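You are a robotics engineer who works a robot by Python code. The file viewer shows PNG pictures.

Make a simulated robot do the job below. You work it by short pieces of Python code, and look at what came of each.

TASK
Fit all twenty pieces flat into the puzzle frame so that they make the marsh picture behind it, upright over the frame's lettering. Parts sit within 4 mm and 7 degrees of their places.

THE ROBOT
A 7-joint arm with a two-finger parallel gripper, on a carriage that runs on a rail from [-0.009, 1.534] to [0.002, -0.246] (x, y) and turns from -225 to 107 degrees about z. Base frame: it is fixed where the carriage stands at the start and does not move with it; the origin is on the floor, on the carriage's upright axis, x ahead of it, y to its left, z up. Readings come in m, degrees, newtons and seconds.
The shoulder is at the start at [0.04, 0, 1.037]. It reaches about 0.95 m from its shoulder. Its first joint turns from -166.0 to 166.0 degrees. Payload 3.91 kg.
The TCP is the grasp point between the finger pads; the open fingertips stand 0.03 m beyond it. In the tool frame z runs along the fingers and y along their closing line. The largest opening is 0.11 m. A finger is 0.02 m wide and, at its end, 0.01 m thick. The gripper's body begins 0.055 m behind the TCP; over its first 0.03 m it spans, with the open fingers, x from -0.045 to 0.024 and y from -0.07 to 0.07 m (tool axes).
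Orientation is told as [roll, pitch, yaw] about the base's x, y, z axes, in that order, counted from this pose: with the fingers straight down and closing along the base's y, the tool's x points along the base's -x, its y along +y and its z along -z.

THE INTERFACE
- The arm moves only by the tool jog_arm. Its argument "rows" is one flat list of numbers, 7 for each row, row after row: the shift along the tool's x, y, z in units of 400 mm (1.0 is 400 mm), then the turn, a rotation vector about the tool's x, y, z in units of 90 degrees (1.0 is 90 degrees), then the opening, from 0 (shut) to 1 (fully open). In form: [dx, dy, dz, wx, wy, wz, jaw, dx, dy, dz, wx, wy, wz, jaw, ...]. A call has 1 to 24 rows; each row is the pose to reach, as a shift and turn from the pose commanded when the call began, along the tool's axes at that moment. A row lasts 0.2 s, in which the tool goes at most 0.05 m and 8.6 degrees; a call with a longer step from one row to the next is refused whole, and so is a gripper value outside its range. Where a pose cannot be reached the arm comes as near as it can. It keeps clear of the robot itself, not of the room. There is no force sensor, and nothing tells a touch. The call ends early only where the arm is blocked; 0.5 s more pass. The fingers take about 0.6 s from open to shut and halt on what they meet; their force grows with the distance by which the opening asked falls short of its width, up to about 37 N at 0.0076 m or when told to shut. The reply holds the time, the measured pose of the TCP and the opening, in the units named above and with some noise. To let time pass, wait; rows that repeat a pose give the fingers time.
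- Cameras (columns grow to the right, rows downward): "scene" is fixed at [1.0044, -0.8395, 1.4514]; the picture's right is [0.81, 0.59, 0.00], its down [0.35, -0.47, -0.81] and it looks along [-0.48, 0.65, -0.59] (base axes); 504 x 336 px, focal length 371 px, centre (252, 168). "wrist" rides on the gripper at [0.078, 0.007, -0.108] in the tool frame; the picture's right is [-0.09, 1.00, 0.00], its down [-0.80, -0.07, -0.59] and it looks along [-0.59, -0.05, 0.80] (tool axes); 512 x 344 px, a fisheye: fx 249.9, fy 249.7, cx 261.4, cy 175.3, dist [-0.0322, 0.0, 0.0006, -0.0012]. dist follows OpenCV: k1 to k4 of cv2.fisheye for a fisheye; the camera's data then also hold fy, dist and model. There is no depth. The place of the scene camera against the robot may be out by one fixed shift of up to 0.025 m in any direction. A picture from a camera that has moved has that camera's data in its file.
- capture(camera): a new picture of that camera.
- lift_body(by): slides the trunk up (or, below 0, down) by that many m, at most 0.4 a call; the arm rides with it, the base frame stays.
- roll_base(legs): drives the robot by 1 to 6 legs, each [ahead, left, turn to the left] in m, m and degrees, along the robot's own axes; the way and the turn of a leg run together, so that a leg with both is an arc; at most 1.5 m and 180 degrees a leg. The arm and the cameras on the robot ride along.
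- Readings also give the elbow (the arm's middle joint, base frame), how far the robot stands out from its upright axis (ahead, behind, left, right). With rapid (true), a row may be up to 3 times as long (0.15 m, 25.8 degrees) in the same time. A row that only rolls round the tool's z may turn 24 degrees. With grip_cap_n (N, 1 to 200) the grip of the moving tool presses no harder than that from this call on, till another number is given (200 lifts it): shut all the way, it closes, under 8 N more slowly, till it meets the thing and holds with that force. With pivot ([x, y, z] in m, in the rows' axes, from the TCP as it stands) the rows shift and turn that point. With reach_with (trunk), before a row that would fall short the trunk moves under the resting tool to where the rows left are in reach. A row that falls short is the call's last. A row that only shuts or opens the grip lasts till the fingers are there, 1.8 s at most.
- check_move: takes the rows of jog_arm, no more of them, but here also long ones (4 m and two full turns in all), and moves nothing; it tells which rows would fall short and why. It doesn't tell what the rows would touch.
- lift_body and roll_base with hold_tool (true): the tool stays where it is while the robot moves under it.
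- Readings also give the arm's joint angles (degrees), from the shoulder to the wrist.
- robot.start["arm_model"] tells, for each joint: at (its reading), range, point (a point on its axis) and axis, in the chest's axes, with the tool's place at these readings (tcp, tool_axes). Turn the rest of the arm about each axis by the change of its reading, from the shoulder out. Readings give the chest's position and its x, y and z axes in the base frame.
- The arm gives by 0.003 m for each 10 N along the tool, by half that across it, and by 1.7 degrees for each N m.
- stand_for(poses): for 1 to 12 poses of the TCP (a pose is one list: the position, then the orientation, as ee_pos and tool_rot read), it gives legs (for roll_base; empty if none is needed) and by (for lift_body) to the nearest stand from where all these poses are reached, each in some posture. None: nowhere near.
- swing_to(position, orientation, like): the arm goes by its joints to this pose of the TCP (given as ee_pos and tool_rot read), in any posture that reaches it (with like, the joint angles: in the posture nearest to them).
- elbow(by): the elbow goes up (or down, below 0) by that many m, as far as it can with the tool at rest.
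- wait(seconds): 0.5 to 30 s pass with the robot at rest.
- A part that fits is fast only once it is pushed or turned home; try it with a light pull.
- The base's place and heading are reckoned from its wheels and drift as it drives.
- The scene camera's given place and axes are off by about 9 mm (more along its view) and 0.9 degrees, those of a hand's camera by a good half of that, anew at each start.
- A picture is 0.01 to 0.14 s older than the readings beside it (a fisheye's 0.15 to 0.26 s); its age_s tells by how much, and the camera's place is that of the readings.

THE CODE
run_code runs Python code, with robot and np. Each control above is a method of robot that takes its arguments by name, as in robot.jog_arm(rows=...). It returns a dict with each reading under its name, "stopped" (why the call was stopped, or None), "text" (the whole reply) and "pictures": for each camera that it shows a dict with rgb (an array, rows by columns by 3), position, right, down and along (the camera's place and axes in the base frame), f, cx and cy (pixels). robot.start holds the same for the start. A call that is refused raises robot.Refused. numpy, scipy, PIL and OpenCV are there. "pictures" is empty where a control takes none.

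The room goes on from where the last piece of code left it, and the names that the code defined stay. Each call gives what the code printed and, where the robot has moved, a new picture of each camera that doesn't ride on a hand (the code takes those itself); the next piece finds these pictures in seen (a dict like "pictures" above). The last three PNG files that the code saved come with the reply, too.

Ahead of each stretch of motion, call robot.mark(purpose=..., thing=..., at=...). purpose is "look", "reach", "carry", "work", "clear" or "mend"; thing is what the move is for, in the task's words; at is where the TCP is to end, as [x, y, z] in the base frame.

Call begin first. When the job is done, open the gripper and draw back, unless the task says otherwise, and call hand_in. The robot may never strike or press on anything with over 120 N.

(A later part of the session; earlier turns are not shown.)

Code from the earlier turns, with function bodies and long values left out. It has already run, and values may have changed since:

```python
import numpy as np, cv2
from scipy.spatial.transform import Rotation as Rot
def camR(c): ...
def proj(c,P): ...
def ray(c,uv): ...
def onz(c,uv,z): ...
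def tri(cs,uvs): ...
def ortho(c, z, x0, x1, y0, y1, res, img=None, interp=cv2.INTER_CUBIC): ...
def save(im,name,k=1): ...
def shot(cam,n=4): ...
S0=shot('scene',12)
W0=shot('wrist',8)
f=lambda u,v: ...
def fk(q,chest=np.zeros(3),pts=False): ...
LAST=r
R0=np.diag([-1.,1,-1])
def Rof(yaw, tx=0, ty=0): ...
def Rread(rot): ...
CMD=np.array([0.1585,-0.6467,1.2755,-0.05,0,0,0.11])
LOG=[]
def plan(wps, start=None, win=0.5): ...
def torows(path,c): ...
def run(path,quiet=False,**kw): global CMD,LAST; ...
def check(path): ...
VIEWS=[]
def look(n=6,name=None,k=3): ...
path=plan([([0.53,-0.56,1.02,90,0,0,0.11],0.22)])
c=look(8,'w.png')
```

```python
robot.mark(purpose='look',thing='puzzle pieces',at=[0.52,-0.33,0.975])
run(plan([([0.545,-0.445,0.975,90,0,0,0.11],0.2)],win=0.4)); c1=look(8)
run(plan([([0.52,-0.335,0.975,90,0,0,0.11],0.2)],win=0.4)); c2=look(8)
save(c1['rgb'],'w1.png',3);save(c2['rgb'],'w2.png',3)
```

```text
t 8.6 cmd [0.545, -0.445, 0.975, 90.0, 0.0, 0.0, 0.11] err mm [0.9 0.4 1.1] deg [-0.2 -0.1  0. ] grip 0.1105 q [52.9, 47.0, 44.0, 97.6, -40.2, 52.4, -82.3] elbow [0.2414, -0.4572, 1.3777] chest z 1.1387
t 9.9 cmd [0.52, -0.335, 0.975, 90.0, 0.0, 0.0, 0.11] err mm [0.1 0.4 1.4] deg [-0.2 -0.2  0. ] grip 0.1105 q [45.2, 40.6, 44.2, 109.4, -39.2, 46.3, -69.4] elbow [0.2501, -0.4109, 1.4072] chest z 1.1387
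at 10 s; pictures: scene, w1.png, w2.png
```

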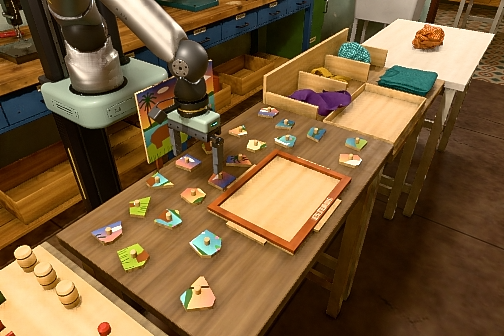

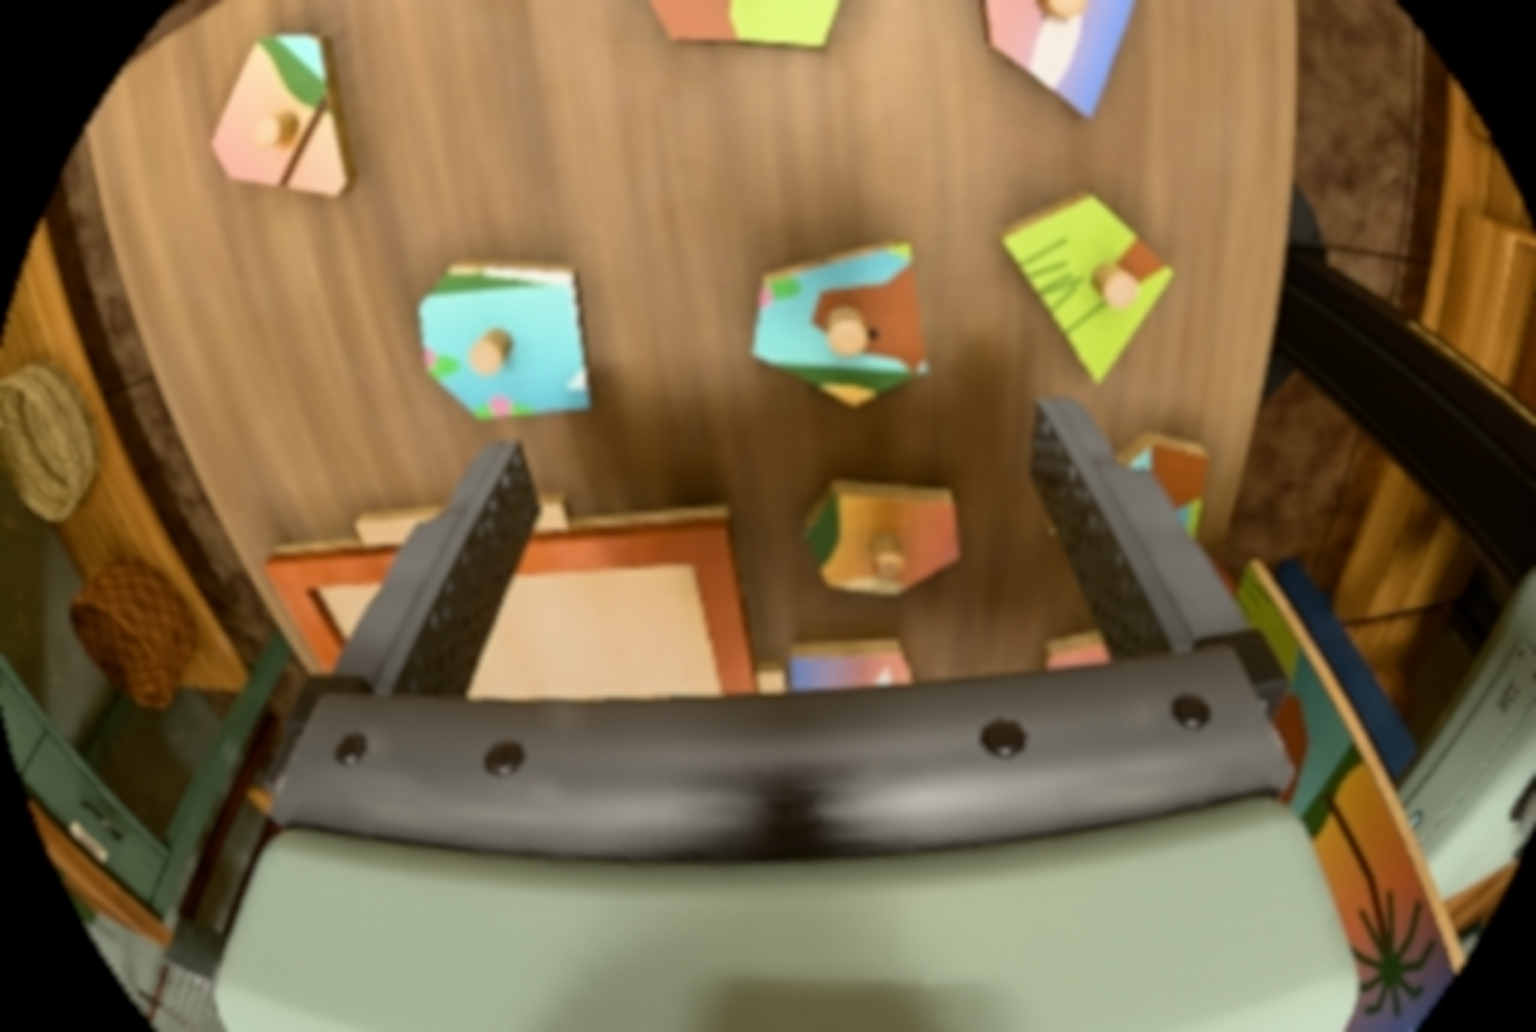

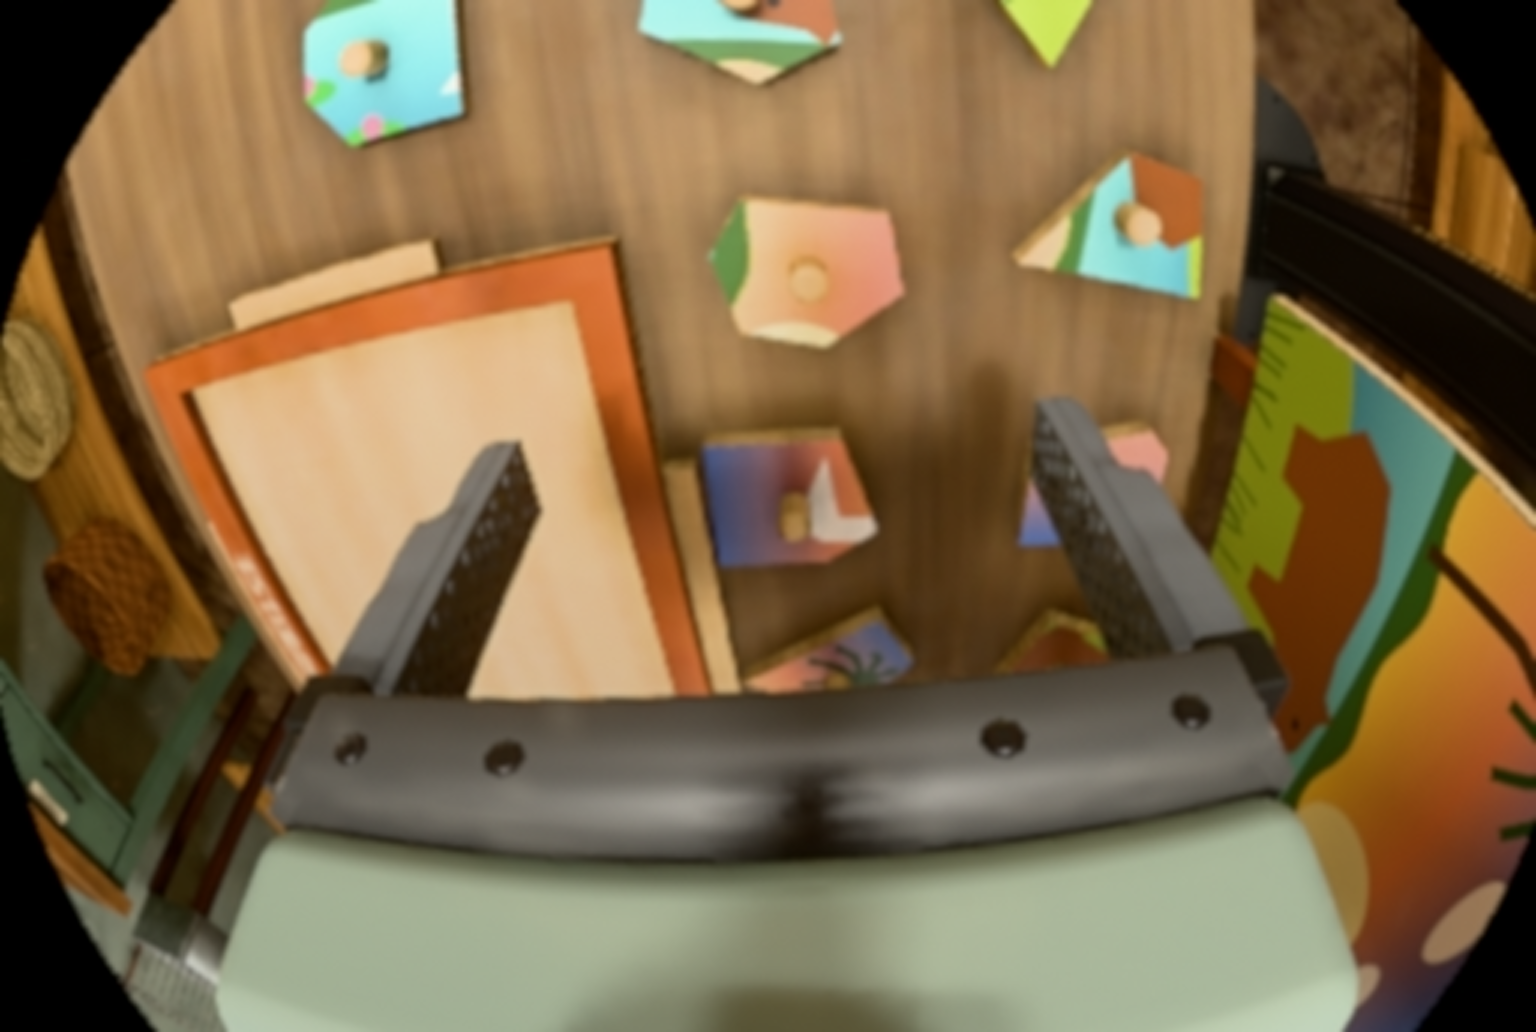

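```python
robot.mark(purpose='look',thing='puzzle pieces',at=[0.53,-0.02,0.975])
run(plan([([0.51,-0.235,0.975,90,0,0,0.11],0.2)],win=0.4)); c3=look(8)
run(plan([([0.51,-0.13,0.975,90,0,0,0.11],0.2)],win=0.4)); c4=look(8)
run(plan([([0.53,-0.02,0.975,90,0,0,0.11],0.2)],win=0.4)); c5=look(8)
save(c3['rgb'],'w1.png',3);save(c4['rgb'],'w2.png',3);save(c5['rgb'],'w3.png',3)
```

```text
t 11.2 cmd [0.51, -0.235, 0.975, 90.0, 0.0, 0.0, 0.11] err mm [ 0.4  1.3 -1.7] deg [-0.2 -0.1  0. ] grip 0.1105 q [34.7, 38.7, 45.0, 113.5, -39.6, 44.3, -56.3] elbow [0.2712, -0.3637, 1.4183] chest z 1.1387
t 12.6 cmd [0.51, -0.13, 0.975, 90.0, 0.0, 0.0, 0.11] err mm [-0.4 -1.6 -2.3] deg [-0.2 -0.1  0. ] grip 0.1105 q [20.8, 40.0, 43.8, 110.8, -39.1, 45.3, -44.8] elbow [0.2991, -0.3073, 1.4101] chest z 1.1387
t 14.0 cmd [0.53, -0.02, 0.975, 90.0, 0.0, 0.0, 0.11] err mm [ 2.2 -1.1  1.6] deg [-0.2 -0.1  0. ] grip 0.1105 q [6.6, 45.8, 43.3, 99.0, -39.1, 51.6, -36.5] elbow [0.3332, -0.2464, 1.3818] chest z 1.1383
at 14 s; pictures: scene, w1.png, w2.png, w3.png
```

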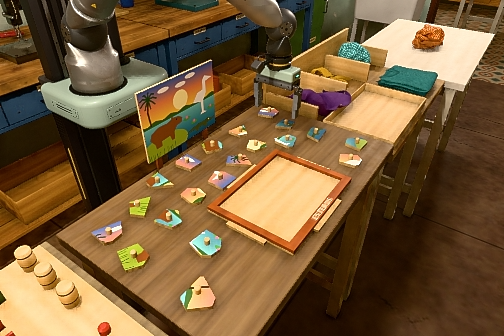

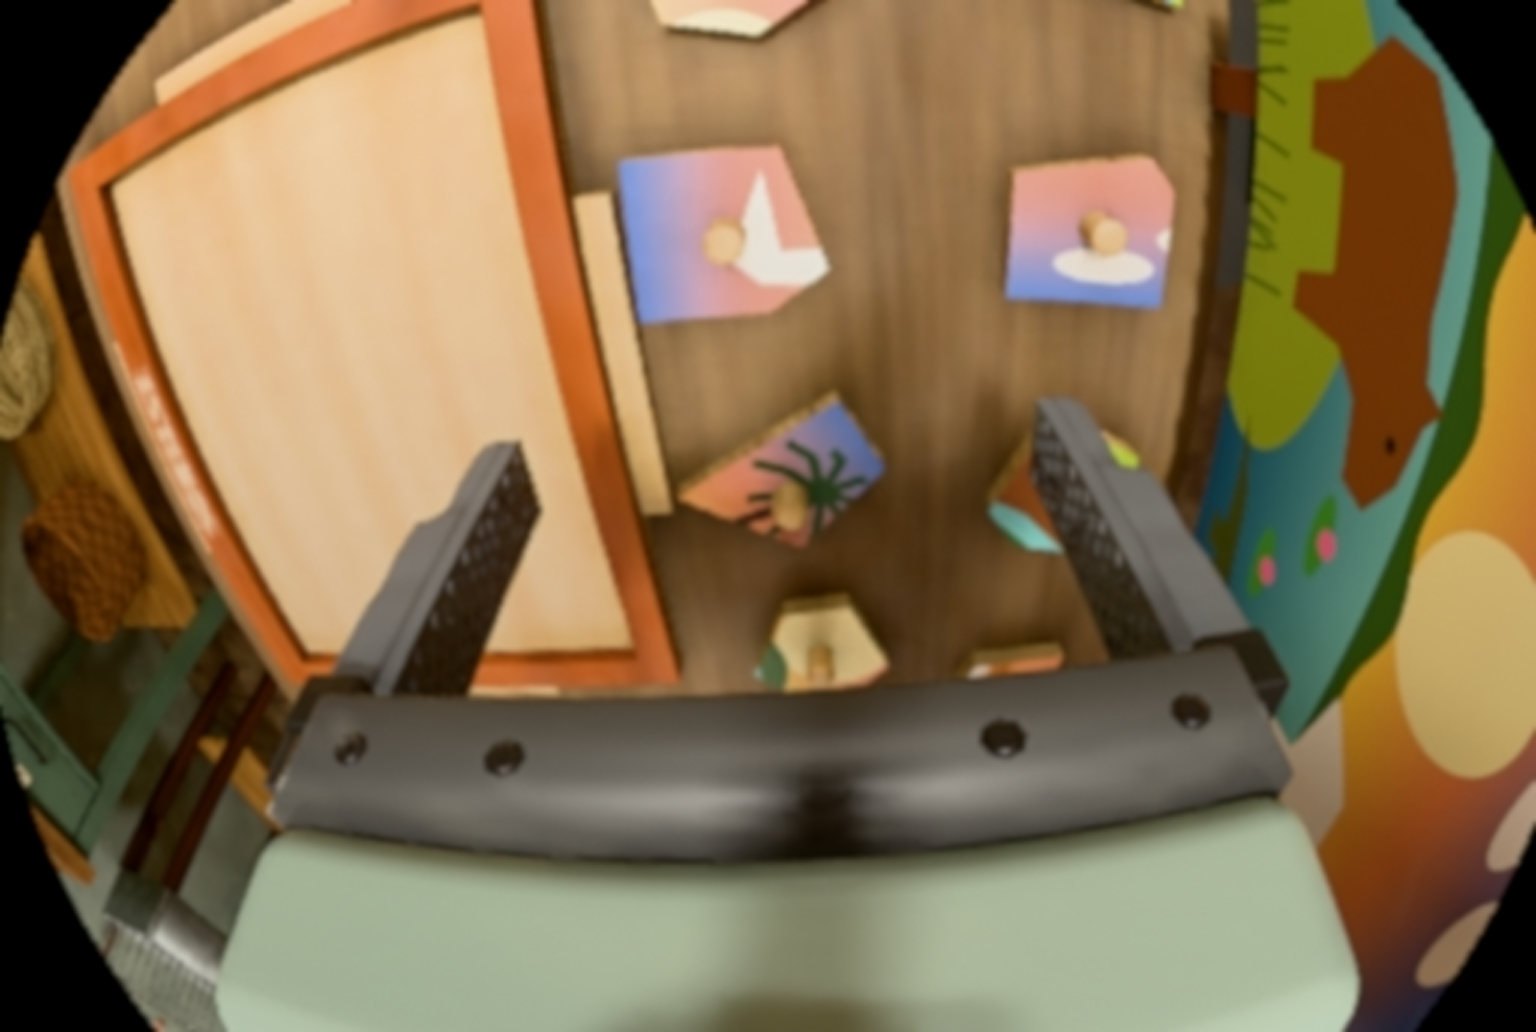

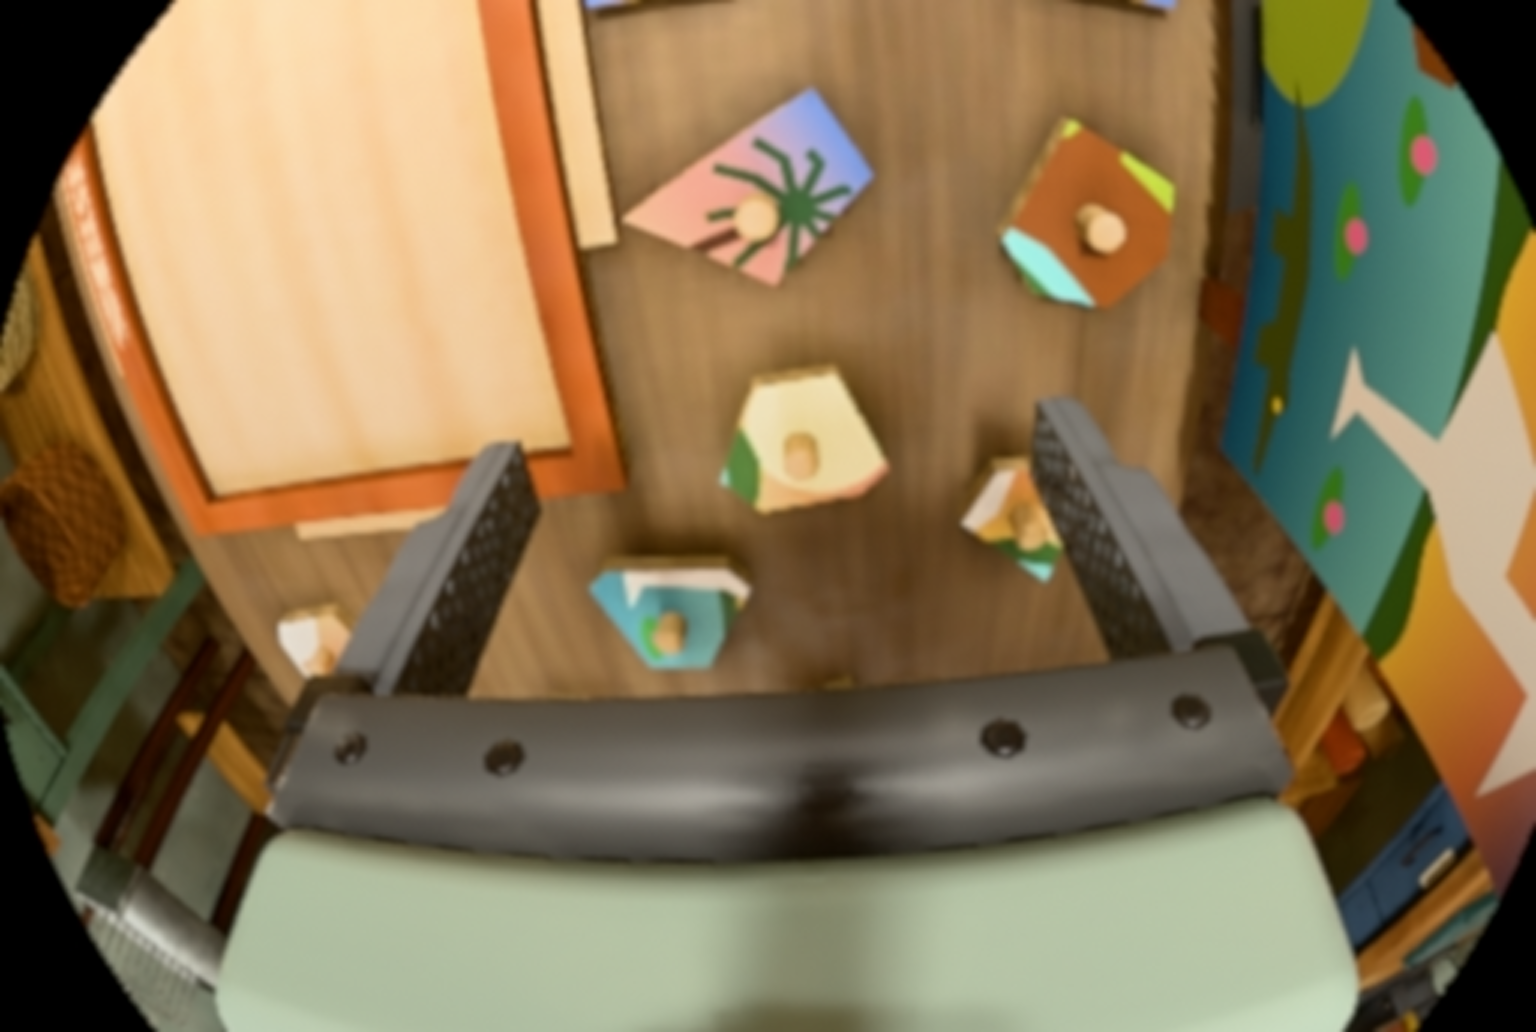

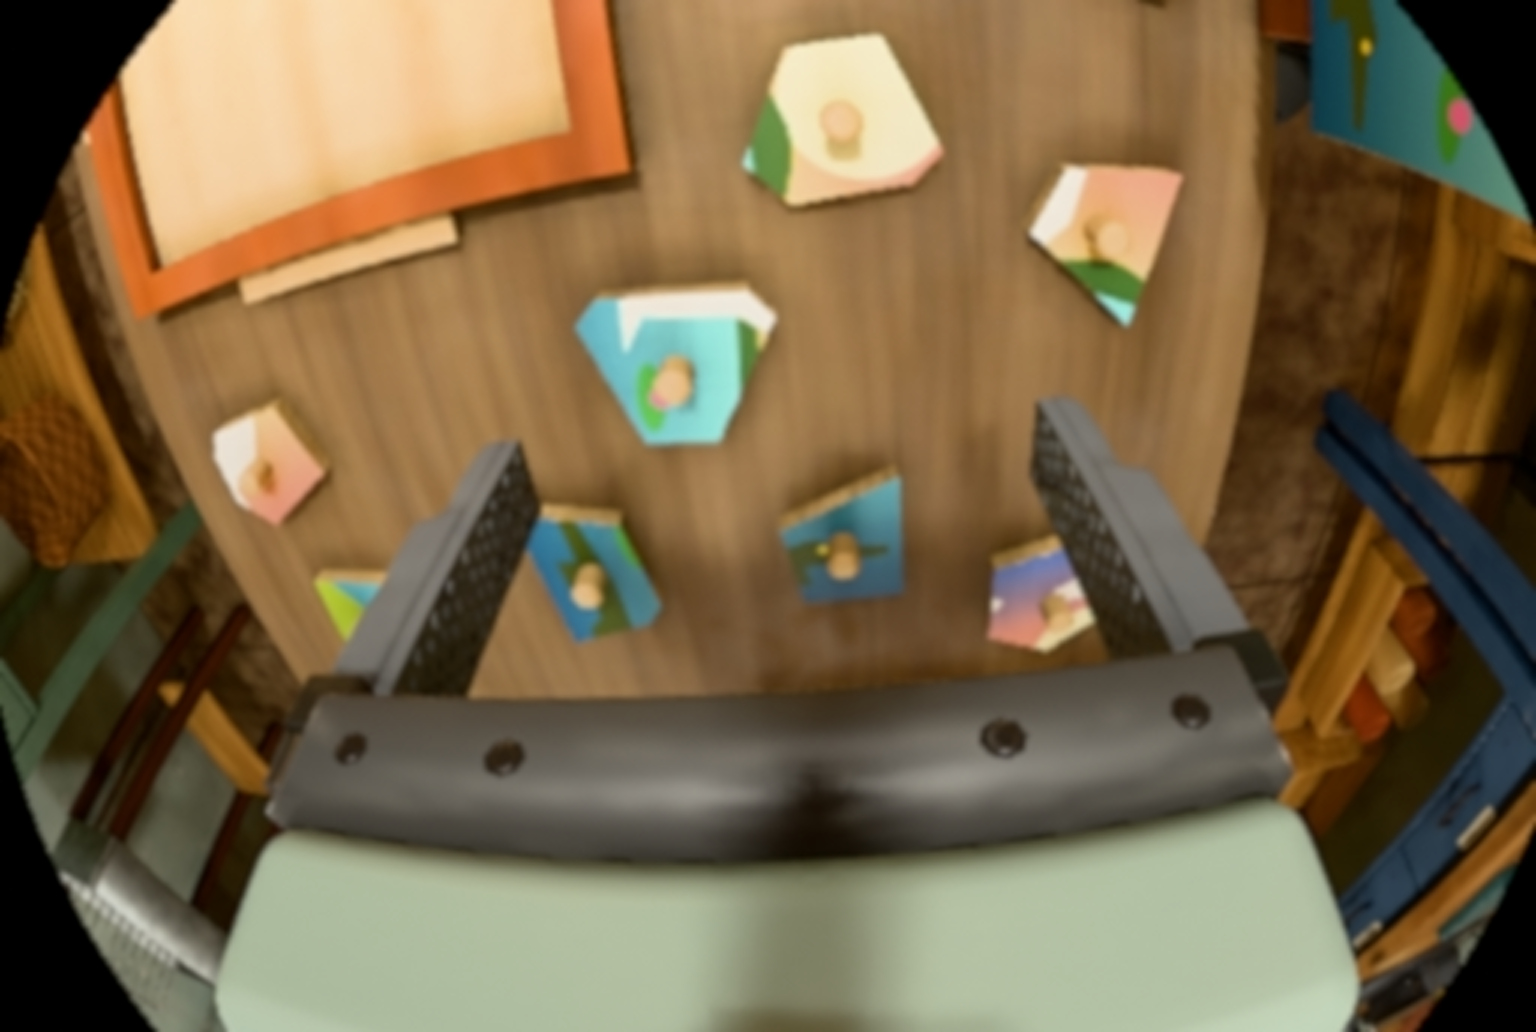

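```python
robot.mark(purpose='look',thing='puzzle pieces',at=[0.68,0.04,0.975])
run(plan([([0.53,0.09,0.975,90,0,0,0.11],0.2)],win=0.4)); c6=look(8)
p=plan([([0.685,0.03,0.975,0,0,0,0.11],0.2)],win=0.4)
r=check(p)
if 'every row' in r['text']:
    run(p); c7=look(8); save(c7['rgb'],'w2.png',3)
save(c6['rgb'],'w1.png',3)
```

```text
t 15.3 cmd [0.53, 0.09, 0.975, 90.0, 0.0, 0.0, 0.11] err mm [ 1.6 -0.1 -0.5] deg [-0.2 -0.1  0. ] grip 0.1105 q [-7.0, 52.2, 42.7, 86.3, -39.6, 57.6, -29.5] elbow [0.352, -0.1748, 1.3516] chest z 1.1385
every row is in reach
t 18.4 cmd [0.685, 0.03, 0.975, 0.0, 0.0, 0.0, 0.11] err mm [ 2.6 -1.2  0. ] deg [ 0.2 -0.1  0.3] grip 0.1105 q [-12.7, 63.3, 23.7, 51.7, -22.6, 68.5, 32.3] elbow [0.3867, -0.1462, 1.2768] chest z 1.1384
at 18 s; pictures: scene, w2.png, w1.png
```

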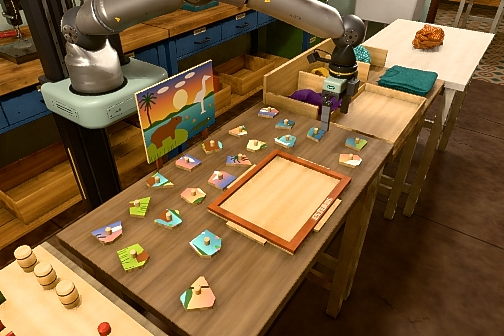

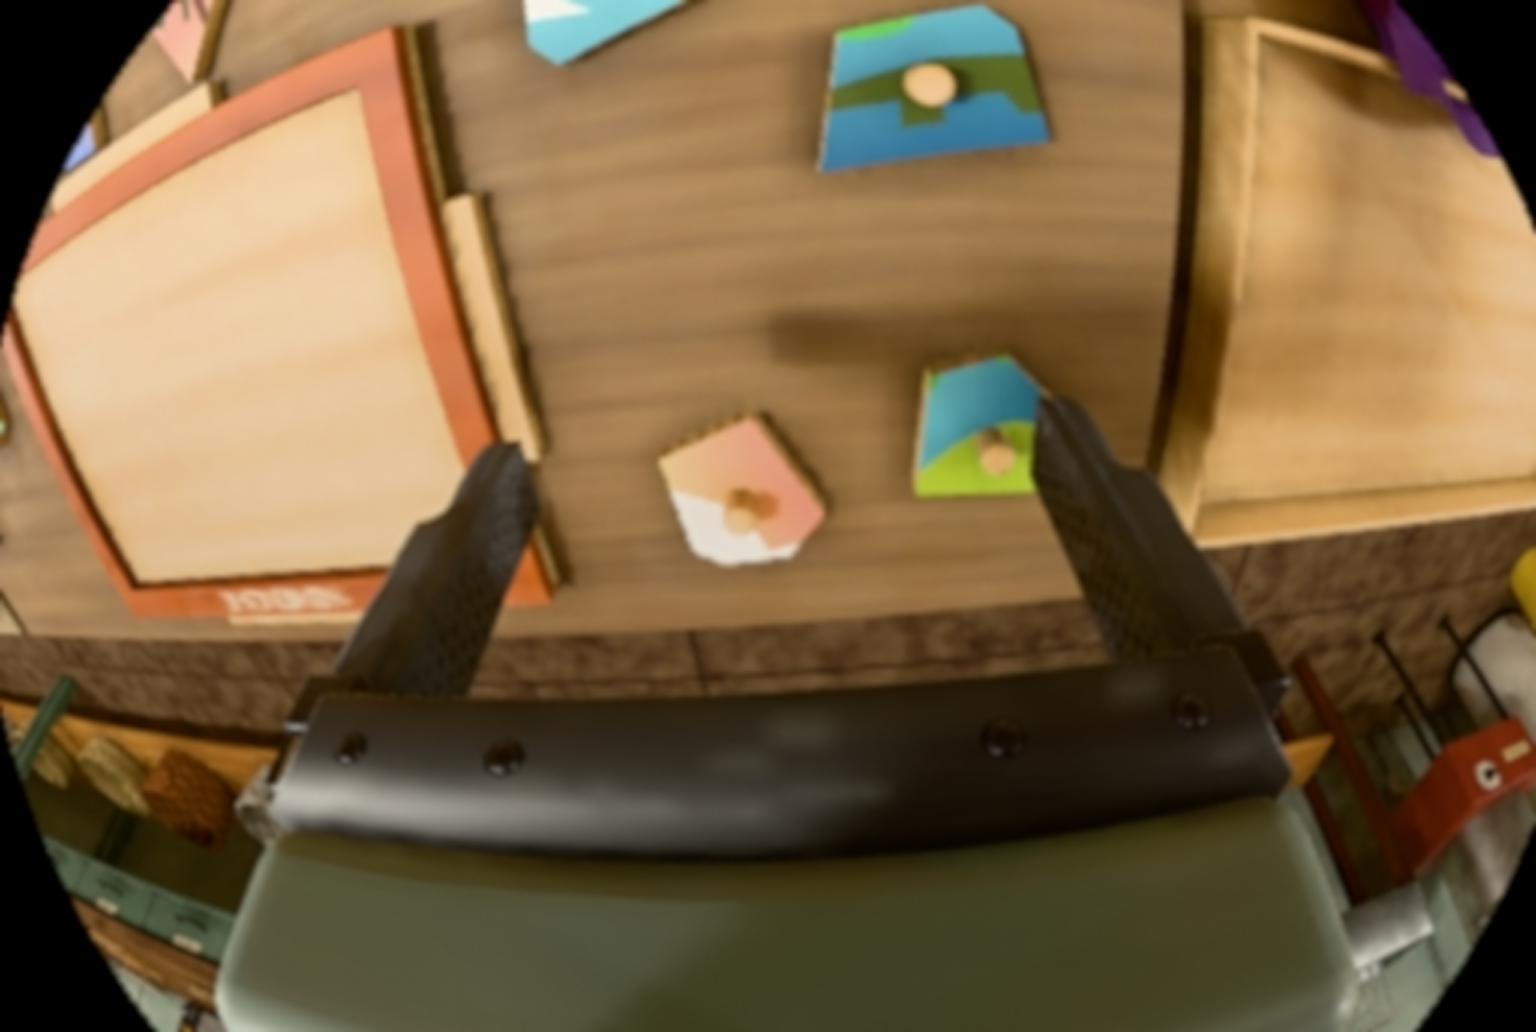

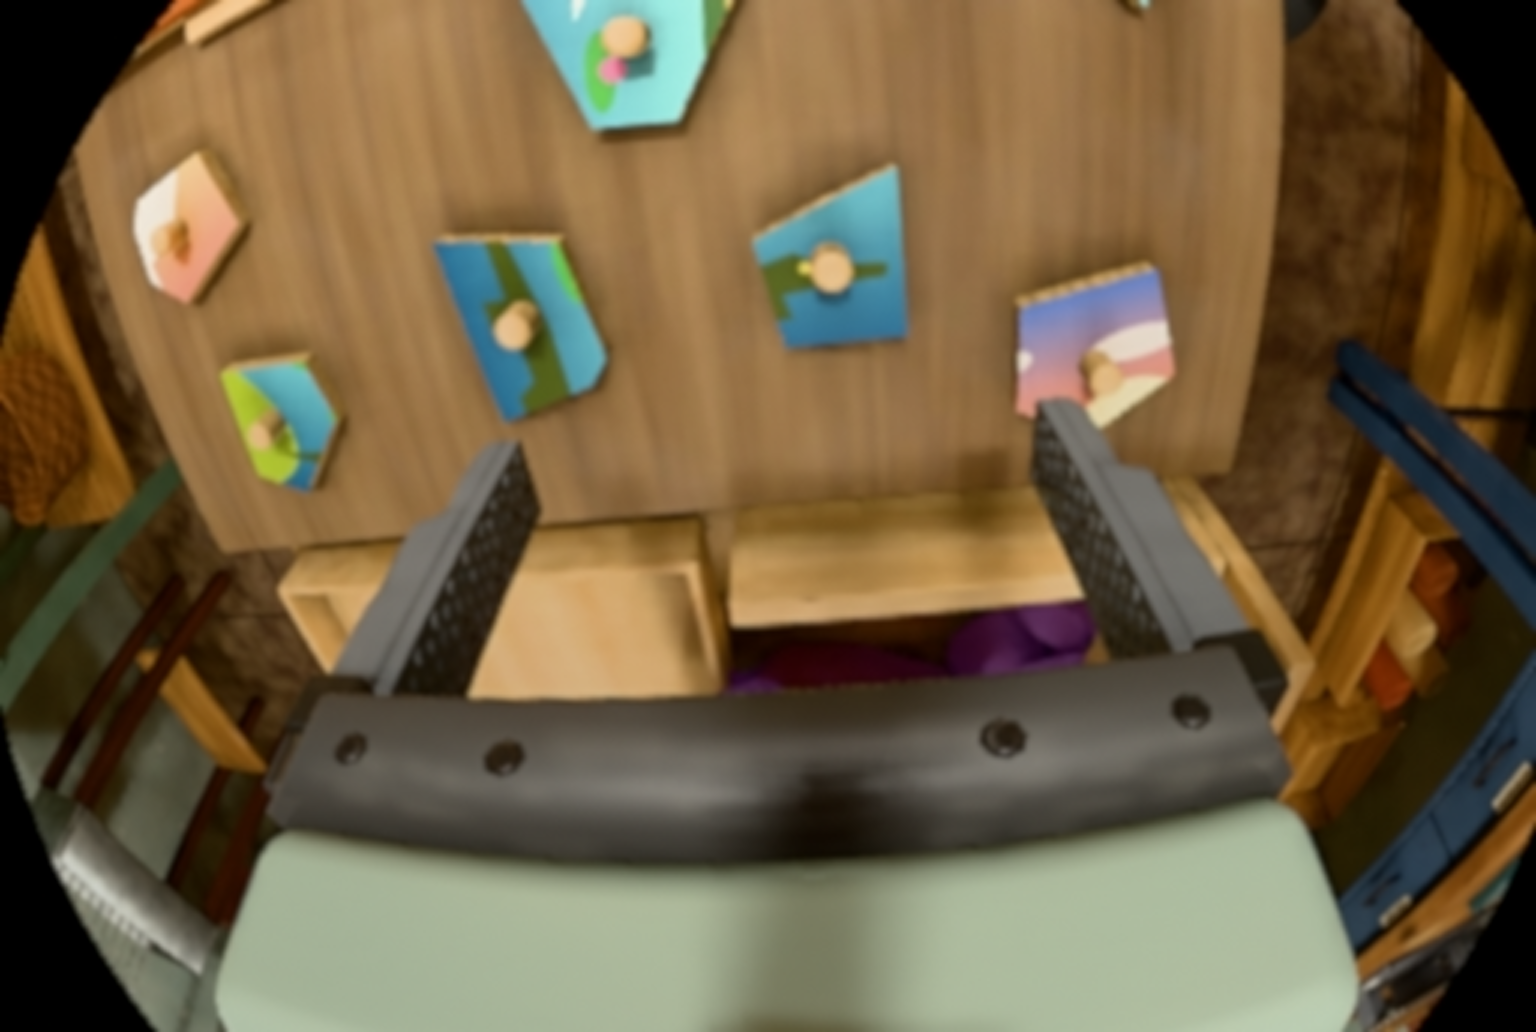

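```python
import pickle
pickle.dump((VIEWS,LOG,S0,W0),open('data.pkl','wb'))
CP=np.array([0.078,0.007,-0.108])
for c in VIEWS:
    rd=c['read'];Rc=Rof(*c['cmd'][3:6])
    T,RT=fk(rd['joint angles']);ch=np.array(rd['chest position']);CA=np.array(rd['chest axes']).T
    Rt=Rread(rd['tool_rot'])
    print(c['id'],'read',((rd['ee_pos']-c['cmd'][:3])*1e3).round(1),'cam',((c['position']-Rt@CP-c['cmd'][:3])*1e3).round(1),'fk',((CA@T+[0.002,-0.238,1.1385]-c['cmd'][:3])*1e3).round(1),'chest',ch,
      'fkrot',np.degrees(Rot.from_matrix(CA@RT@Rc.T).as_rotvec()).round(2),'camrot',np.degrees(Rot.from_matrix(Rc.T@camR(c)).as_rotvec()).round(2))
print((Rread(VIEWS[3]['read']['tool_rot']).T@camR(VIEWS[3])).T.round(4))
```

```text
0 read [-0.7 -0.2 -1.6] cam [-0.4  0.1 -1. ] fk [-0.1  1.6 -0.5] chest [ 0.0019 -0.2381  1.1373] fkrot [-0.07  0.05  0.16] camrot [-27.51 -29.99  91.42]
1 read [0.9 0.4 1.1] cam [1.  2.6 1.3] fk [-0.7  0.8  0.5] chest [ 0.0023 -0.2382  1.1387] fkrot [-0.22  0.09 -0.02] camrot [-27.42 -30.13  91.56]
2 read [0.1 0.4 1.4] cam [1.1 0.2 1.2] fk [ 0.  -0.2  1.5] chest [ 0.002  -0.2383  1.1387] fkrot [-0.21  0.03 -0.02] camrot [-27.46 -30.01  91.4 ]
3 read [ 0.4  1.3 -1.7] cam [1.1 1.3 0.6] fk [-0.5  1.4  0.8] chest [ 0.0022 -0.2384  1.1387] fkrot [-0.2  -0.04  0.12] camrot [-27.37 -30.05  91.51]
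4 read [-0.4 -1.6 -2.3] cam [ 0.9 -0.6 -1.2] fk [ 0.6 -0.4 -1.1] chest [ 0.0022 -0.2384  1.1387] fkrot [-0.23  0.03  0.04] camrot [-27.49 -29.97  91.46]
5 read [ 2.2 -1.1  1.6] cam [ 2.5 -0.2  1.4] fk [ 1.9 -0.6  1.8] chest [ 0.0023 -0.2383  1.1383] fkrot [-0.24  0.09  0.02] camrot [-27.49 -29.98  91.53]
6 read [ 1.6 -0.1 -0.5] cam [ 1.7 -0.1 -0.8] fk [ 1.8 -0.  -0.4] chest [ 0.0022 -0.2384  1.1385] fkrot [-0.27  0.1  -0.02] camrot [-27.46 -30.01  91.56]
7 read [ 2.6 -1.2  0. ] cam [ 1.9 -1.6 -0.2] fk [ 2.1 -0.9 -0. ] chest [ 0.0021 -0.2384  1.1384] fkrot [ 0.15 -0.12  0.1 ] camrot [-27.84 -30.05  91.35]
[[-8.810e-02  9.961e-01 -3.000e-04]
 [-8.010e-01 -7.110e-02 -5.943e-01]
 [-5.920e-01 -5.210e-02  8.042e-01]]
at 18 s; pictures: none, as the robot has not moved
```

```python
from scipy.optimize import least_squares
OB={0:dict(B=[(686,209),(839,251),(801,361),(679,352),(645,297),(730,309)],A=[(1083,253),(1018,402),(938,352),(932,285),(956,246),(1000,321)],
 C=[(326,303),(380,311),(416,436),(409,444),(307,414),(290,383),(347,393)],D=[(941,494),(1012,461),None,(1018,584),(1029,529)],
 E=[(865,503),(880,584),(826,606),(749,577),(757,529),(818,572)],F=[(608,517),(625,605),(540,607),None,None,None,(546,572)]),
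1:dict(B=[None,None,(824,45),(669,39),None,None],A=[None,(1091,116),(990,48),None,None,None],C=[(261,38),(319,35),(346,184),(338,195),(228,177),(212,143),(272,130)],
 D=[(1003,241),(1092,199),(1173,271),(1099,383),(1119,291)],E=[(910,246),(927,371),(855,406),(753,354),(765,281),(846,336)],
 F=[(572,273),(590,407),(480,420),(424,369),(419,304),(448,272),(486,356)],H=[(839,493),(950,499),(959,553),(896,594),(830,587),(807,536),(887,565)],
 FI=[(695,566),None,None,(309,588)],FO=[(727,519),None,None,(268,562)]),
2:dict(F=[None,(463,112),(354,147),(304,101),None,None,(360,60)],E=[None,(841,41),(760,82),(640,31),None,None],D=[None,None,None,(1052,67),None],
 H=[(745,201),(888,213),(904,291),(829,347),(741,332),(709,257),(807,282)],G=[(1131,159),(1202,186),(1199,298),(1019,261),(1142,227)],
 J=[(703,446),(838,440),(877,527),(833,560),(723,567),(795,526)],I=[None,(1150,433),None,None,(1020,546),None],FI=[(573,302),None,None,(184,391)],FO=[(611,244),None,None,(146,371)]),
3:dict(J=[(619,161),(779,147),(829,268),(774,311),(643,323),(723,243)],I=[(1016,171),(1153,159),(1174,191),(1162,308),(1007,297),(1108,237)],
 K=[(837,404),(885,467),(802,548),(681,497),(790,512)],H=[None,None,None,(763,36),(667,27),None,None],M=[(782,613),(848,607),(888,667),None,None,None,None],
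 FI=[None,(635,651),(301,657),(101,186)],FO=[None,(680,681),None,(68,178)]),
4:dict(K=[(812,88),(874,175),(778,286),(623,218),(755,218)],L=[(1072,120),(1175,187),(1172,244),(1104,307),(1042,297),(1002,240),(1104,232)],
 M=[(757,382),(836,375),(888,466),(858,495),(763,513),(721,484),(800,460)],O=[(609,570),(733,568),(750,591),(712,666),(655,667),(591,589),(667,638)],
 N=[(995,468),None,(1047,581),(962,523),None],FI=[None,(572,451),(210,502),None],FO=[None,(625,487),(200,536),None]),
5:dict(M=[(786,47),(881,35),(942,152),(911,185),(790,205),(744,164),(841,121)],N=[(1067,167),(1182,175),(1128,325),(1030,233),(1113,241)],
 O=[(598,299),(751,289),(776,317),(722,442),(647,444),(576,328),(672,386)],P=[(272,403),(323,471),(277,525),(238,504),None,None,(254,483)],
 S=[(899,476),(903,591),(804,602),(781,530),(843,565)],R=[(542,516),(620,523),(660,605),(650,625),(579,643),(586,594)],T=[(994,567),None,None,(1044,651),(989,636),None],
 FI=[None,(570,133),(152,272),None],FO=[None,(630,172),(142,318),None]),
6:dict(O=[None,None,None,(680,122),(596,129),None,(625,36)],S=[(896,168),(907,338),(788,348),(753,242),(831,269)],R=[(435,243),(560,242),(607,356),(595,385),(509,422),(513,330)],
 T=[(1019,307),(1156,269),(1175,377),(1101,429),(1016,410),(1103,378)],P=[(199,152),(240,221),(187,304),(153,291),None,None,(167,243)],Q=[(222,373),(305,360),(336,419),(309,489),(262,478),(263,437)]),
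7:dict(R=[(823,171),(836,32),(984,5),(1018,27),(1049,140),(930,85)],P=[(662,466),(755,418),(825,516),(792,557),(721,565),(693,548),(740,516)],Q=[(917,494),(927,377),(1008,356),None,None,(997,459)],
 O=[(530,48),None,None,None,None,(558,65),None],FO=[None,(392,28),(548,601),(133,616)],FI=[None,(360,89),None,(132,587)])}
RC0=Rread(VIEWS[3]['read']['tool_rot']).T@camR(VIEWS[3]);RC0=Rot.from_matrix(RC0).as_matrix()
CH=np.array([0.0021,-0.2384,1.1385])
def toolpose(c):
    rd=c['read'];T,RT=fk(rd['joint angles']);CA=Rot.from_matrix(np.array(rd['chest axes']).T).as_matrix()
    ch=np.array([CH[0],CH[1],rd['chest position'][2]])
    Rt=Rread(rd['tool_rot']);R=Rot.from_matrix([CA@RT,Rt]).mean().as_matrix()
    return 0.6*(CA@T+ch)+0.2*np.array(rd['ee_pos'])+0.2*(c['position']-Rt@CP),R
def mkcam(c,T,R,he,intr=None):
    Rc=R@Rot.from_rotvec(he[3:6]).as_matrix()@RC0
    d=dict(position=T+R@(CP+he[:3]),right=Rc[:,0],down=Rc[:,1],along=Rc[:,2],f=249.9,fy=249.7,cx=261.4,cy=175.3,dist=np.array([-0.0322,0,0.0006,-0.0012]),model='fisheye')
    if intr is not None:
        d['f']*=1+intr[0];d['fy']*=1+intr[0];d['cx']+=intr[1];d['cy']+=intr[2];d['dist']=d['dist']+[intr[3],0,0,0]
    if c is not None: d['rgb']=c['rgb']
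    return d
for c in VIEWS: c['T0'],c['R0']=toolpose(c)
keys={};obs=[]
for v,d in OB.items():
    for n,l in d.items():
        for i,p in enumerate(l):
            if p is None: continue
            typ=2 if n[0]=='F' and len(n)==2 else (1 if i==len(l)-1 else 0)
            k=keys.setdefault((n,i),len(keys));obs.append((v,k,typ,*f(*p)))
obs=np.array(obs);NV=len(VIEWS)
xy0=np.zeros((len(keys),2))
for v,k,t,a,b in obs: xy0[int(k)]=onz(VIEWS[int(v)],[a,b],0.86)[:2]
def unpack(x): return x[:6],x[6:9],x[9:13],x[13:13+6*NV].reshape(NV,6),x[13+6*NV:].reshape(-1,2)
def res(x,wi=1):
    he,zs,intr,dv,xy=unpack(x);out=[]
    for v in range(NV):
        c=VIEWS[v];cam=mkcam(None,c['T0']+dv[v,:3],Rot.from_rotvec(dv[v,3:]).as_matrix()@c['R0'],he,intr);o=obs[obs[:,0]==v]
        P=np.c_[xy[o[:,1].astype(int)],zs[o[:,2].astype(int)]]
        out.append(((proj(cam,P)-o[:,3:])/0.5).ravel())
    out+=[he[:3]/0.004,he[3:]/0.01,(dv[:,:3]/0.0005).ravel(),(dv[:,3:]/0.0012).ravel(),intr/np.array([0.01,2,2,0.01])*wi]
    return np.concatenate(out)
for wi in (1,100):
    s=least_squares(res,np.r_[np.zeros(6),0.855,0.87,0.86,np.zeros(4+6*NV),xy0.ravel()],loss='soft_l1',x_scale='jac',args=(wi,))
    he,zs,intr,dv,xy=unpack(s.x);cov=np.linalg.inv(s.jac.T@s.jac);sd=np.sqrt(np.diag(cov))
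    print(s.cost,'he mm',(he[:3]*1e3).round(1),np.degrees(he[3:]).round(2),'z',zs.round(4),'intr',intr.round(4),'sd',sd[:13].round(4),'rms px',np.std(s.fun[:2*len(obs)])*0.5)
    print((dv[:,:3]*1e3).round(1).tolist(),np.degrees(dv[:,3:]).round(2).tolist())
PC={}
for n in 'ABCDEFGHIJKLMNOPQRST':
    m=max(i for (a,i) in keys if a==n);PC[n]=dict(v=np.array([xy[keys[n,i]] for i in range(m)]),k=xy[keys[n,m]])
    print(n,PC[n]['k'].round(4),(np.linalg.norm(np.roll(PC[n]['v'],-1,0)-PC[n]['v'],axis=1)*1e3).round(1))
FI=np.array([xy[keys['FI',i]] for i in range(4)]);FO=np.array([xy[keys['FO',i]] for i in range(4)]);print(FI,FO)
```

```text
159.7835344393714 he mm [6.  3.6 0.2] [ 0.19 -0.45 -0.09] z [0.8587 0.8702 0.8632] intr [ 1.2000e-03  2.2480e-01  1.5649e+00 -2.5000e-03] sd [1.4000e-03 1.0000e-03 4.0000e-03 4.2000e-03 4.9000e-03 2.8000e-03
 4.2000e-03 4.2000e-03 4.2000e-03 5.8000e-03 1.2888e+00 1.3339e+00
 3.4000e-03] rms px 0.6029567954685896
[[-0.1, 2.7, 0.2], [-0.4, -0.9, 0.9], [2.1, -0.5, -0.3], [0.5, -0.0, -0.1], [-0.2, 0.8, -0.1], [-1.6, -0.2, -0.1], [0.2, 0.0, 0.5], [-0.0, 0.0, -0.7]] [[0.03, 0.03, -0.01], [0.0, -0.02, 0.02], [-0.04, -0.05, 0.01], [0.03, -0.0, 0.0], [0.01, 0.01, -0.06], [-0.02, 0.02, 0.05], [-0.01, -0.02, 0.02], [0.02, -0.0, -0.05]]
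161.62697185471262 he mm [5.9 3.5 0.2] [ 0.16 -0.04 -0.05] z [0.8586 0.87   0.8629] intr [-0.      0.0001  0.0006 -0.    ] sd [0.0007 0.0007 0.004  0.002  0.002  0.0015 0.0041 0.0041 0.0041 0.0001
 0.02   0.02   0.0001] rms px 0.6017372384827269
[[-0.1, 2.9, 0.2], [-0.4, -0.8, 0.9], [2.1, -0.5, -0.3], [0.5, -0.0, -0.1], [-0.2, 0.8, -0.1], [-1.6, -0.2, -0.1], [0.2, 0.0, 0.4], [-0.0, 0.0, -0.9]] [[0.03, 0.02, 0.0], [-0.0, -0.03, 0.02], [-0.05, -0.06, 0.01], [0.02, -0.01, 0.0], [0.01, 0.01, -0.06], [-0.01, 0.03, 0.05], [-0.0, -0.01, 0.0], [0.03, -0.0, -0.04]]
A [ 0.4541 -0.5475] [63.1 38.1 26.6 16.6 47.2]
B [ 0.5454 -0.5574] [53.3 42.9 44.3 24.1 35.3]
C [ 0.7019 -0.5461] [26.6 56.2  5.4 53.7 16.2 44.9]
D [ 0.4351 -0.4552] [32.9 40.5 49.  64.2]
E [ 0.5235 -0.442 ] [43.8 26.8 38.8 25.5 46.3]
F [ 0.6397 -0.4485] [48.9 42.7 28.6 25.4 17.  44.1]
G [ 0.4068 -0.3678] [28.5 40.8 69.8 52. ]
H [ 0.5122 -0.3513] [42.7 26.3 30.7 28.  28.  21.7]
I [ 0.407  -0.2622] [47.1 13.4 42.  57.3 42.4]
J [ 0.5233 -0.2638] [47.5 41.3 22.4 42.5 54.3]
K [ 0.5127 -0.1675] [31.7 46.1 51.7 68.2]
L [ 0.4087 -0.1603] [42.1 19.9 33.3 22.8 24.  45.7]
M [ 0.5068 -0.0852] [27.  40.5 14.8 36.3 19.1 39.9]
N [ 0.4243 -0.0479] [42.2 57.3 49.8 25.6]
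O [ 0.5651 -0.0066] [49.9 12.4 49.6 25.7 49.7 12.4]
P [0.7538 0.0108] [36.8 48.8 23.  28.  13.2 39.4]
Q [0.7372 0.1001] [47.3 28.  42.2 26.7 51.2]
R [0.6143 0.0777] [43.3 43.1 12.2 36.5 70. ]
S [0.5143 0.0704] [56.2 39.2 37.4 49. ]
T [0.4257 0.1101] [50.8 42.9 35.8 33.8 38.5]
[[ 0.58586104 -0.35091114]
 [ 0.58550152 -0.09175238]
 [ 0.77603734 -0.09024104]
 [ 0.77554539 -0.34960251]] [[ 0.57035826 -0.36887063]
 [ 0.56915937 -0.0758073 ]
 [ 0.79431343 -0.07361244]
 [ 0.79725219 -0.36447972]]
at 18 s; pictures: none, as the robot has not moved
```

```python
g=lambda im:cv2.cvtColor(im.astype(np.float32),cv2.COLOR_RGB2GRAY)
def shift(a,b,box):
    y0,y1,x0,x1=box;A=g(a)[y0:y1,x0:x1];B=g(b)[y0:y1,x0:x1]
    return cv2.findTransformECC(A,B,np.eye(2,3,dtype=np.float32),cv2.MOTION_TRANSLATION,(3,100,1e-6),None,1)[1][:,2].round(3)
for i in range(5):
    p=robot.capture(camera='wrist')['pictures']['wrist'];print(p['age_s'],p['position'],shift(c7['rgb'],p['rgb'],(2,120,100,380)))
print(c7['poss'])
r=robot.wait(seconds=0.5);print(r['text'])
for i in range(3):
    p=robot.capture(camera='wrist')['pictures']['wrist'];print(p['age_s'],p['position'],shift(c7['rgb'],p['rgb'],(2,120,100,380)))
```

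```text
0.193 [0.6087 0.0346 1.0827] [-0.002  0.004]
0.193 [0.6087 0.0346 1.0827] [-0.003  0.002]
0.193 [0.6087 0.0346 1.0827] [-0.002 -0.001]
0.193 [0.6087 0.0346 1.0827] [-0.001  0.005]
0.193 [0.6087 0.0346 1.0827] [-0.002 -0.001]
[[0.6087 0.0346 1.0827]
 [0.6087 0.0346 1.0827]
 [0.6087 0.0346 1.0827]
 [0.6087 0.0346 1.0827]
 [0.6087 0.0346 1.0827]
 [0.6087 0.0346 1.0827]
 [0.6087 0.0346 1.0827]
 [0.6087 0.0346 1.0827]]
time_s: 18.9
ee_pos: [0.6876, 0.029, 0.9749]
tool_rot: [0.1, -0.2, 0.3]
grip_width: 0.1105
joint angles: [-12.7, 63.3, 23.7, 51.7, -22.7, 68.5, 32.2]
elbow: [0.3867, -0.1462, 1.2768]
trunk travel left (down, up): [-0.583, 0.007]
robot x, y, heading: [0.0055, -0.2387, -0.2]
stands out: [0.738, 0.209, 1.983, 0.219]
chest position: [0.0021, -0.2384, 1.1384]
chest axes: [[1.0, -0.0014, 0.0], [0.0014, 1.0, 0.0], [0.0, 0.0, 1.0]]
0.201 [0.6086 0.0347 1.0826] [-0.414 -0.752]
0.201 [0.6086 0.0347 1.0826] [-0.41  -0.766]
0.201 [0.6086 0.0347 1.0826] [-0.41  -0.761]
at 19 s; pictures: scene
```

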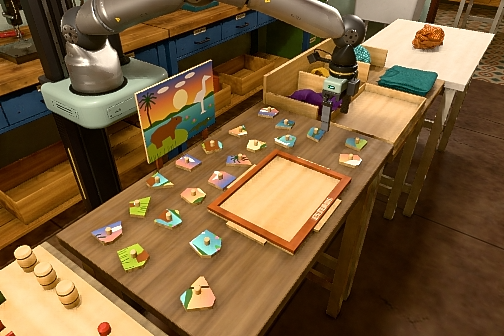

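```python
LAST=r; c8=look(8); c8['T0'],c8['R0']=toolpose(c8)
def res(x,wi=100):
    he,zs,intr,dv,xy=unpack(x);out=[]
    for v in range(NV):
        c=VIEWS[v];cam=mkcam(None,c['T0']+dv[v,:3],Rot.from_rotvec(dv[v,3:]).as_matrix()@c['R0'],he,intr);o=obs[obs[:,0]==v]
        P=np.c_[xy[o[:,1].astype(int)],zs[o[:,2].astype(int)]]
        out.append(((proj(cam,P)-o[:,3:])/0.5).ravel())
    out+=[he[:3]/0.004,he[3:]/0.01,(dv[:,:3]/0.0012).ravel(),(dv[:,3:]/0.002).ravel(),intr/np.array([0.01,2,2,0.01])*wi]
    return np.concatenate(out)
s=least_squares(res,s.x,loss='soft_l1',x_scale='jac');he,zs,intr,dv,xy=unpack(s.x);print(he,zs,(dv[:,:3]*1e3).round(1),np.std(s.fun[:2*len(obs)])*0.5)
for n in PC:
    m=len(PC[n]['v']);PC[n]=dict(v=np.array([xy[keys[n,i]] for i in range(m)]),k=xy[keys[n,m]])
FI=np.array([xy[keys['FI',i]] for i in range(4)]);FO=np.array([xy[keys['FO',i]] for i in range(4)])
CAM=[mkcam(c,c['T0']+dv[v,:3],Rot.from_rotvec(dv[v,3:]).as_matrix()@c['R0'],he) for v,c in enumerate(VIEWS[:NV])]
area=lambda v:0.5*np.sum(v[:,0]*np.roll(v[:,1],-1)-v[:,1]*np.roll(v[:,0],-1))
per=lambda v:np.linalg.norm(np.roll(v,-1,0)-v,axis=1).sum()
A=sum(abs(area(p['v'])) for p in PC.values());Pm=sum(per(p['v']) for p in PC.values())
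print(A,abs(area(FI)),'inset mm',(abs(area(FI))-A)/Pm*1e3,[np.sign(area(p['v'])) for p in PC.values()])
BEST=dict(A=0,B=0,C=1,D=1,E=1,F=1,G=2,H=2,I=3,J=3,K=4,L=4,M=5,N=5,O=5,P=7,Q=6,R=7,S=6,T=6)
def sheet(names,views,fn,draw=True,cols=5,half=0.046,px=300):
    tiles=[]
    for n,v in zip(names,views):
        ctr=(PC[n]['v'].max(0)+PC[n]['v'].min(0))/2;rs=2*half/px
        t=np.clip(ortho(CAM[v],zs[0],ctr[0]-half,ctr[0]+half-rs/2,ctr[1]-half,ctr[1]+half-rs/2,rs),0,255).astype(np.uint8).copy()
        if draw:
            for i,q in enumerate(PC[n]['v']):
                u=(q-ctr+half)/rs;cv2.circle(t,(int(round(u[1])),int(round(u[0]))),2,(255,0,0),-1);cv2.putText(t,str(i),(int(u[1])+4,int(u[0])-4),0,0.45,(255,255,255),1)
        cv2.putText(t,n+str(v),(4,22),0,0.8,(255,255,255),2);tiles.append(t)
    while len(tiles)%cols: tiles.append(tiles[0]*0)
    save(np.vstack([np.hstack(tiles[i:i+cols]) for i in range(0,len(tiles),cols)]),fn)
sheet(list(BEST),list(BEST.values()),'sheet.png')
```

```text
[ 5.59091752e-03  3.42578734e-03  9.61255642e-05  2.55798754e-03
 -8.05695702e-04 -2.54025566e-04] [0.8586806  0.87014602 0.86282061] [[-0.3  2.3  0.6]
 [-0.7 -1.4  1.3]
 [ 2.  -0.7 -0.3]
 [ 0.6 -0.3 -0.1]
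 [-0.2  0.9 -0.4]
 [-1.5 -0.2 -0.2]
 [ 0.4 -0.1  0.5]
 [-0.   0.3 -1.3]] 0.5990831654566146
0.04811652597971146 0.04932658339207835 inset mm 0.3134614777296807 [np.float64(-1.0), np.float64(-1.0), np.float64(-1.0), np.float64(-1.0), np.float64(-1.0), np.float64(-1.0), np.float64(-1.0), np.float64(-1.0), np.float64(-1.0), np.float64(-1.0), np.float64(-1.0), np.float64(-1.0), np.float64(-1.0), np.float64(-1.0), np.float64(-1.0), np.float64(-1.0), np.float64(-1.0), np.float64(-1.0), np.float64(-1.0), np.float64(-1.0)]
at 19 s; pictures: sheet.png
```

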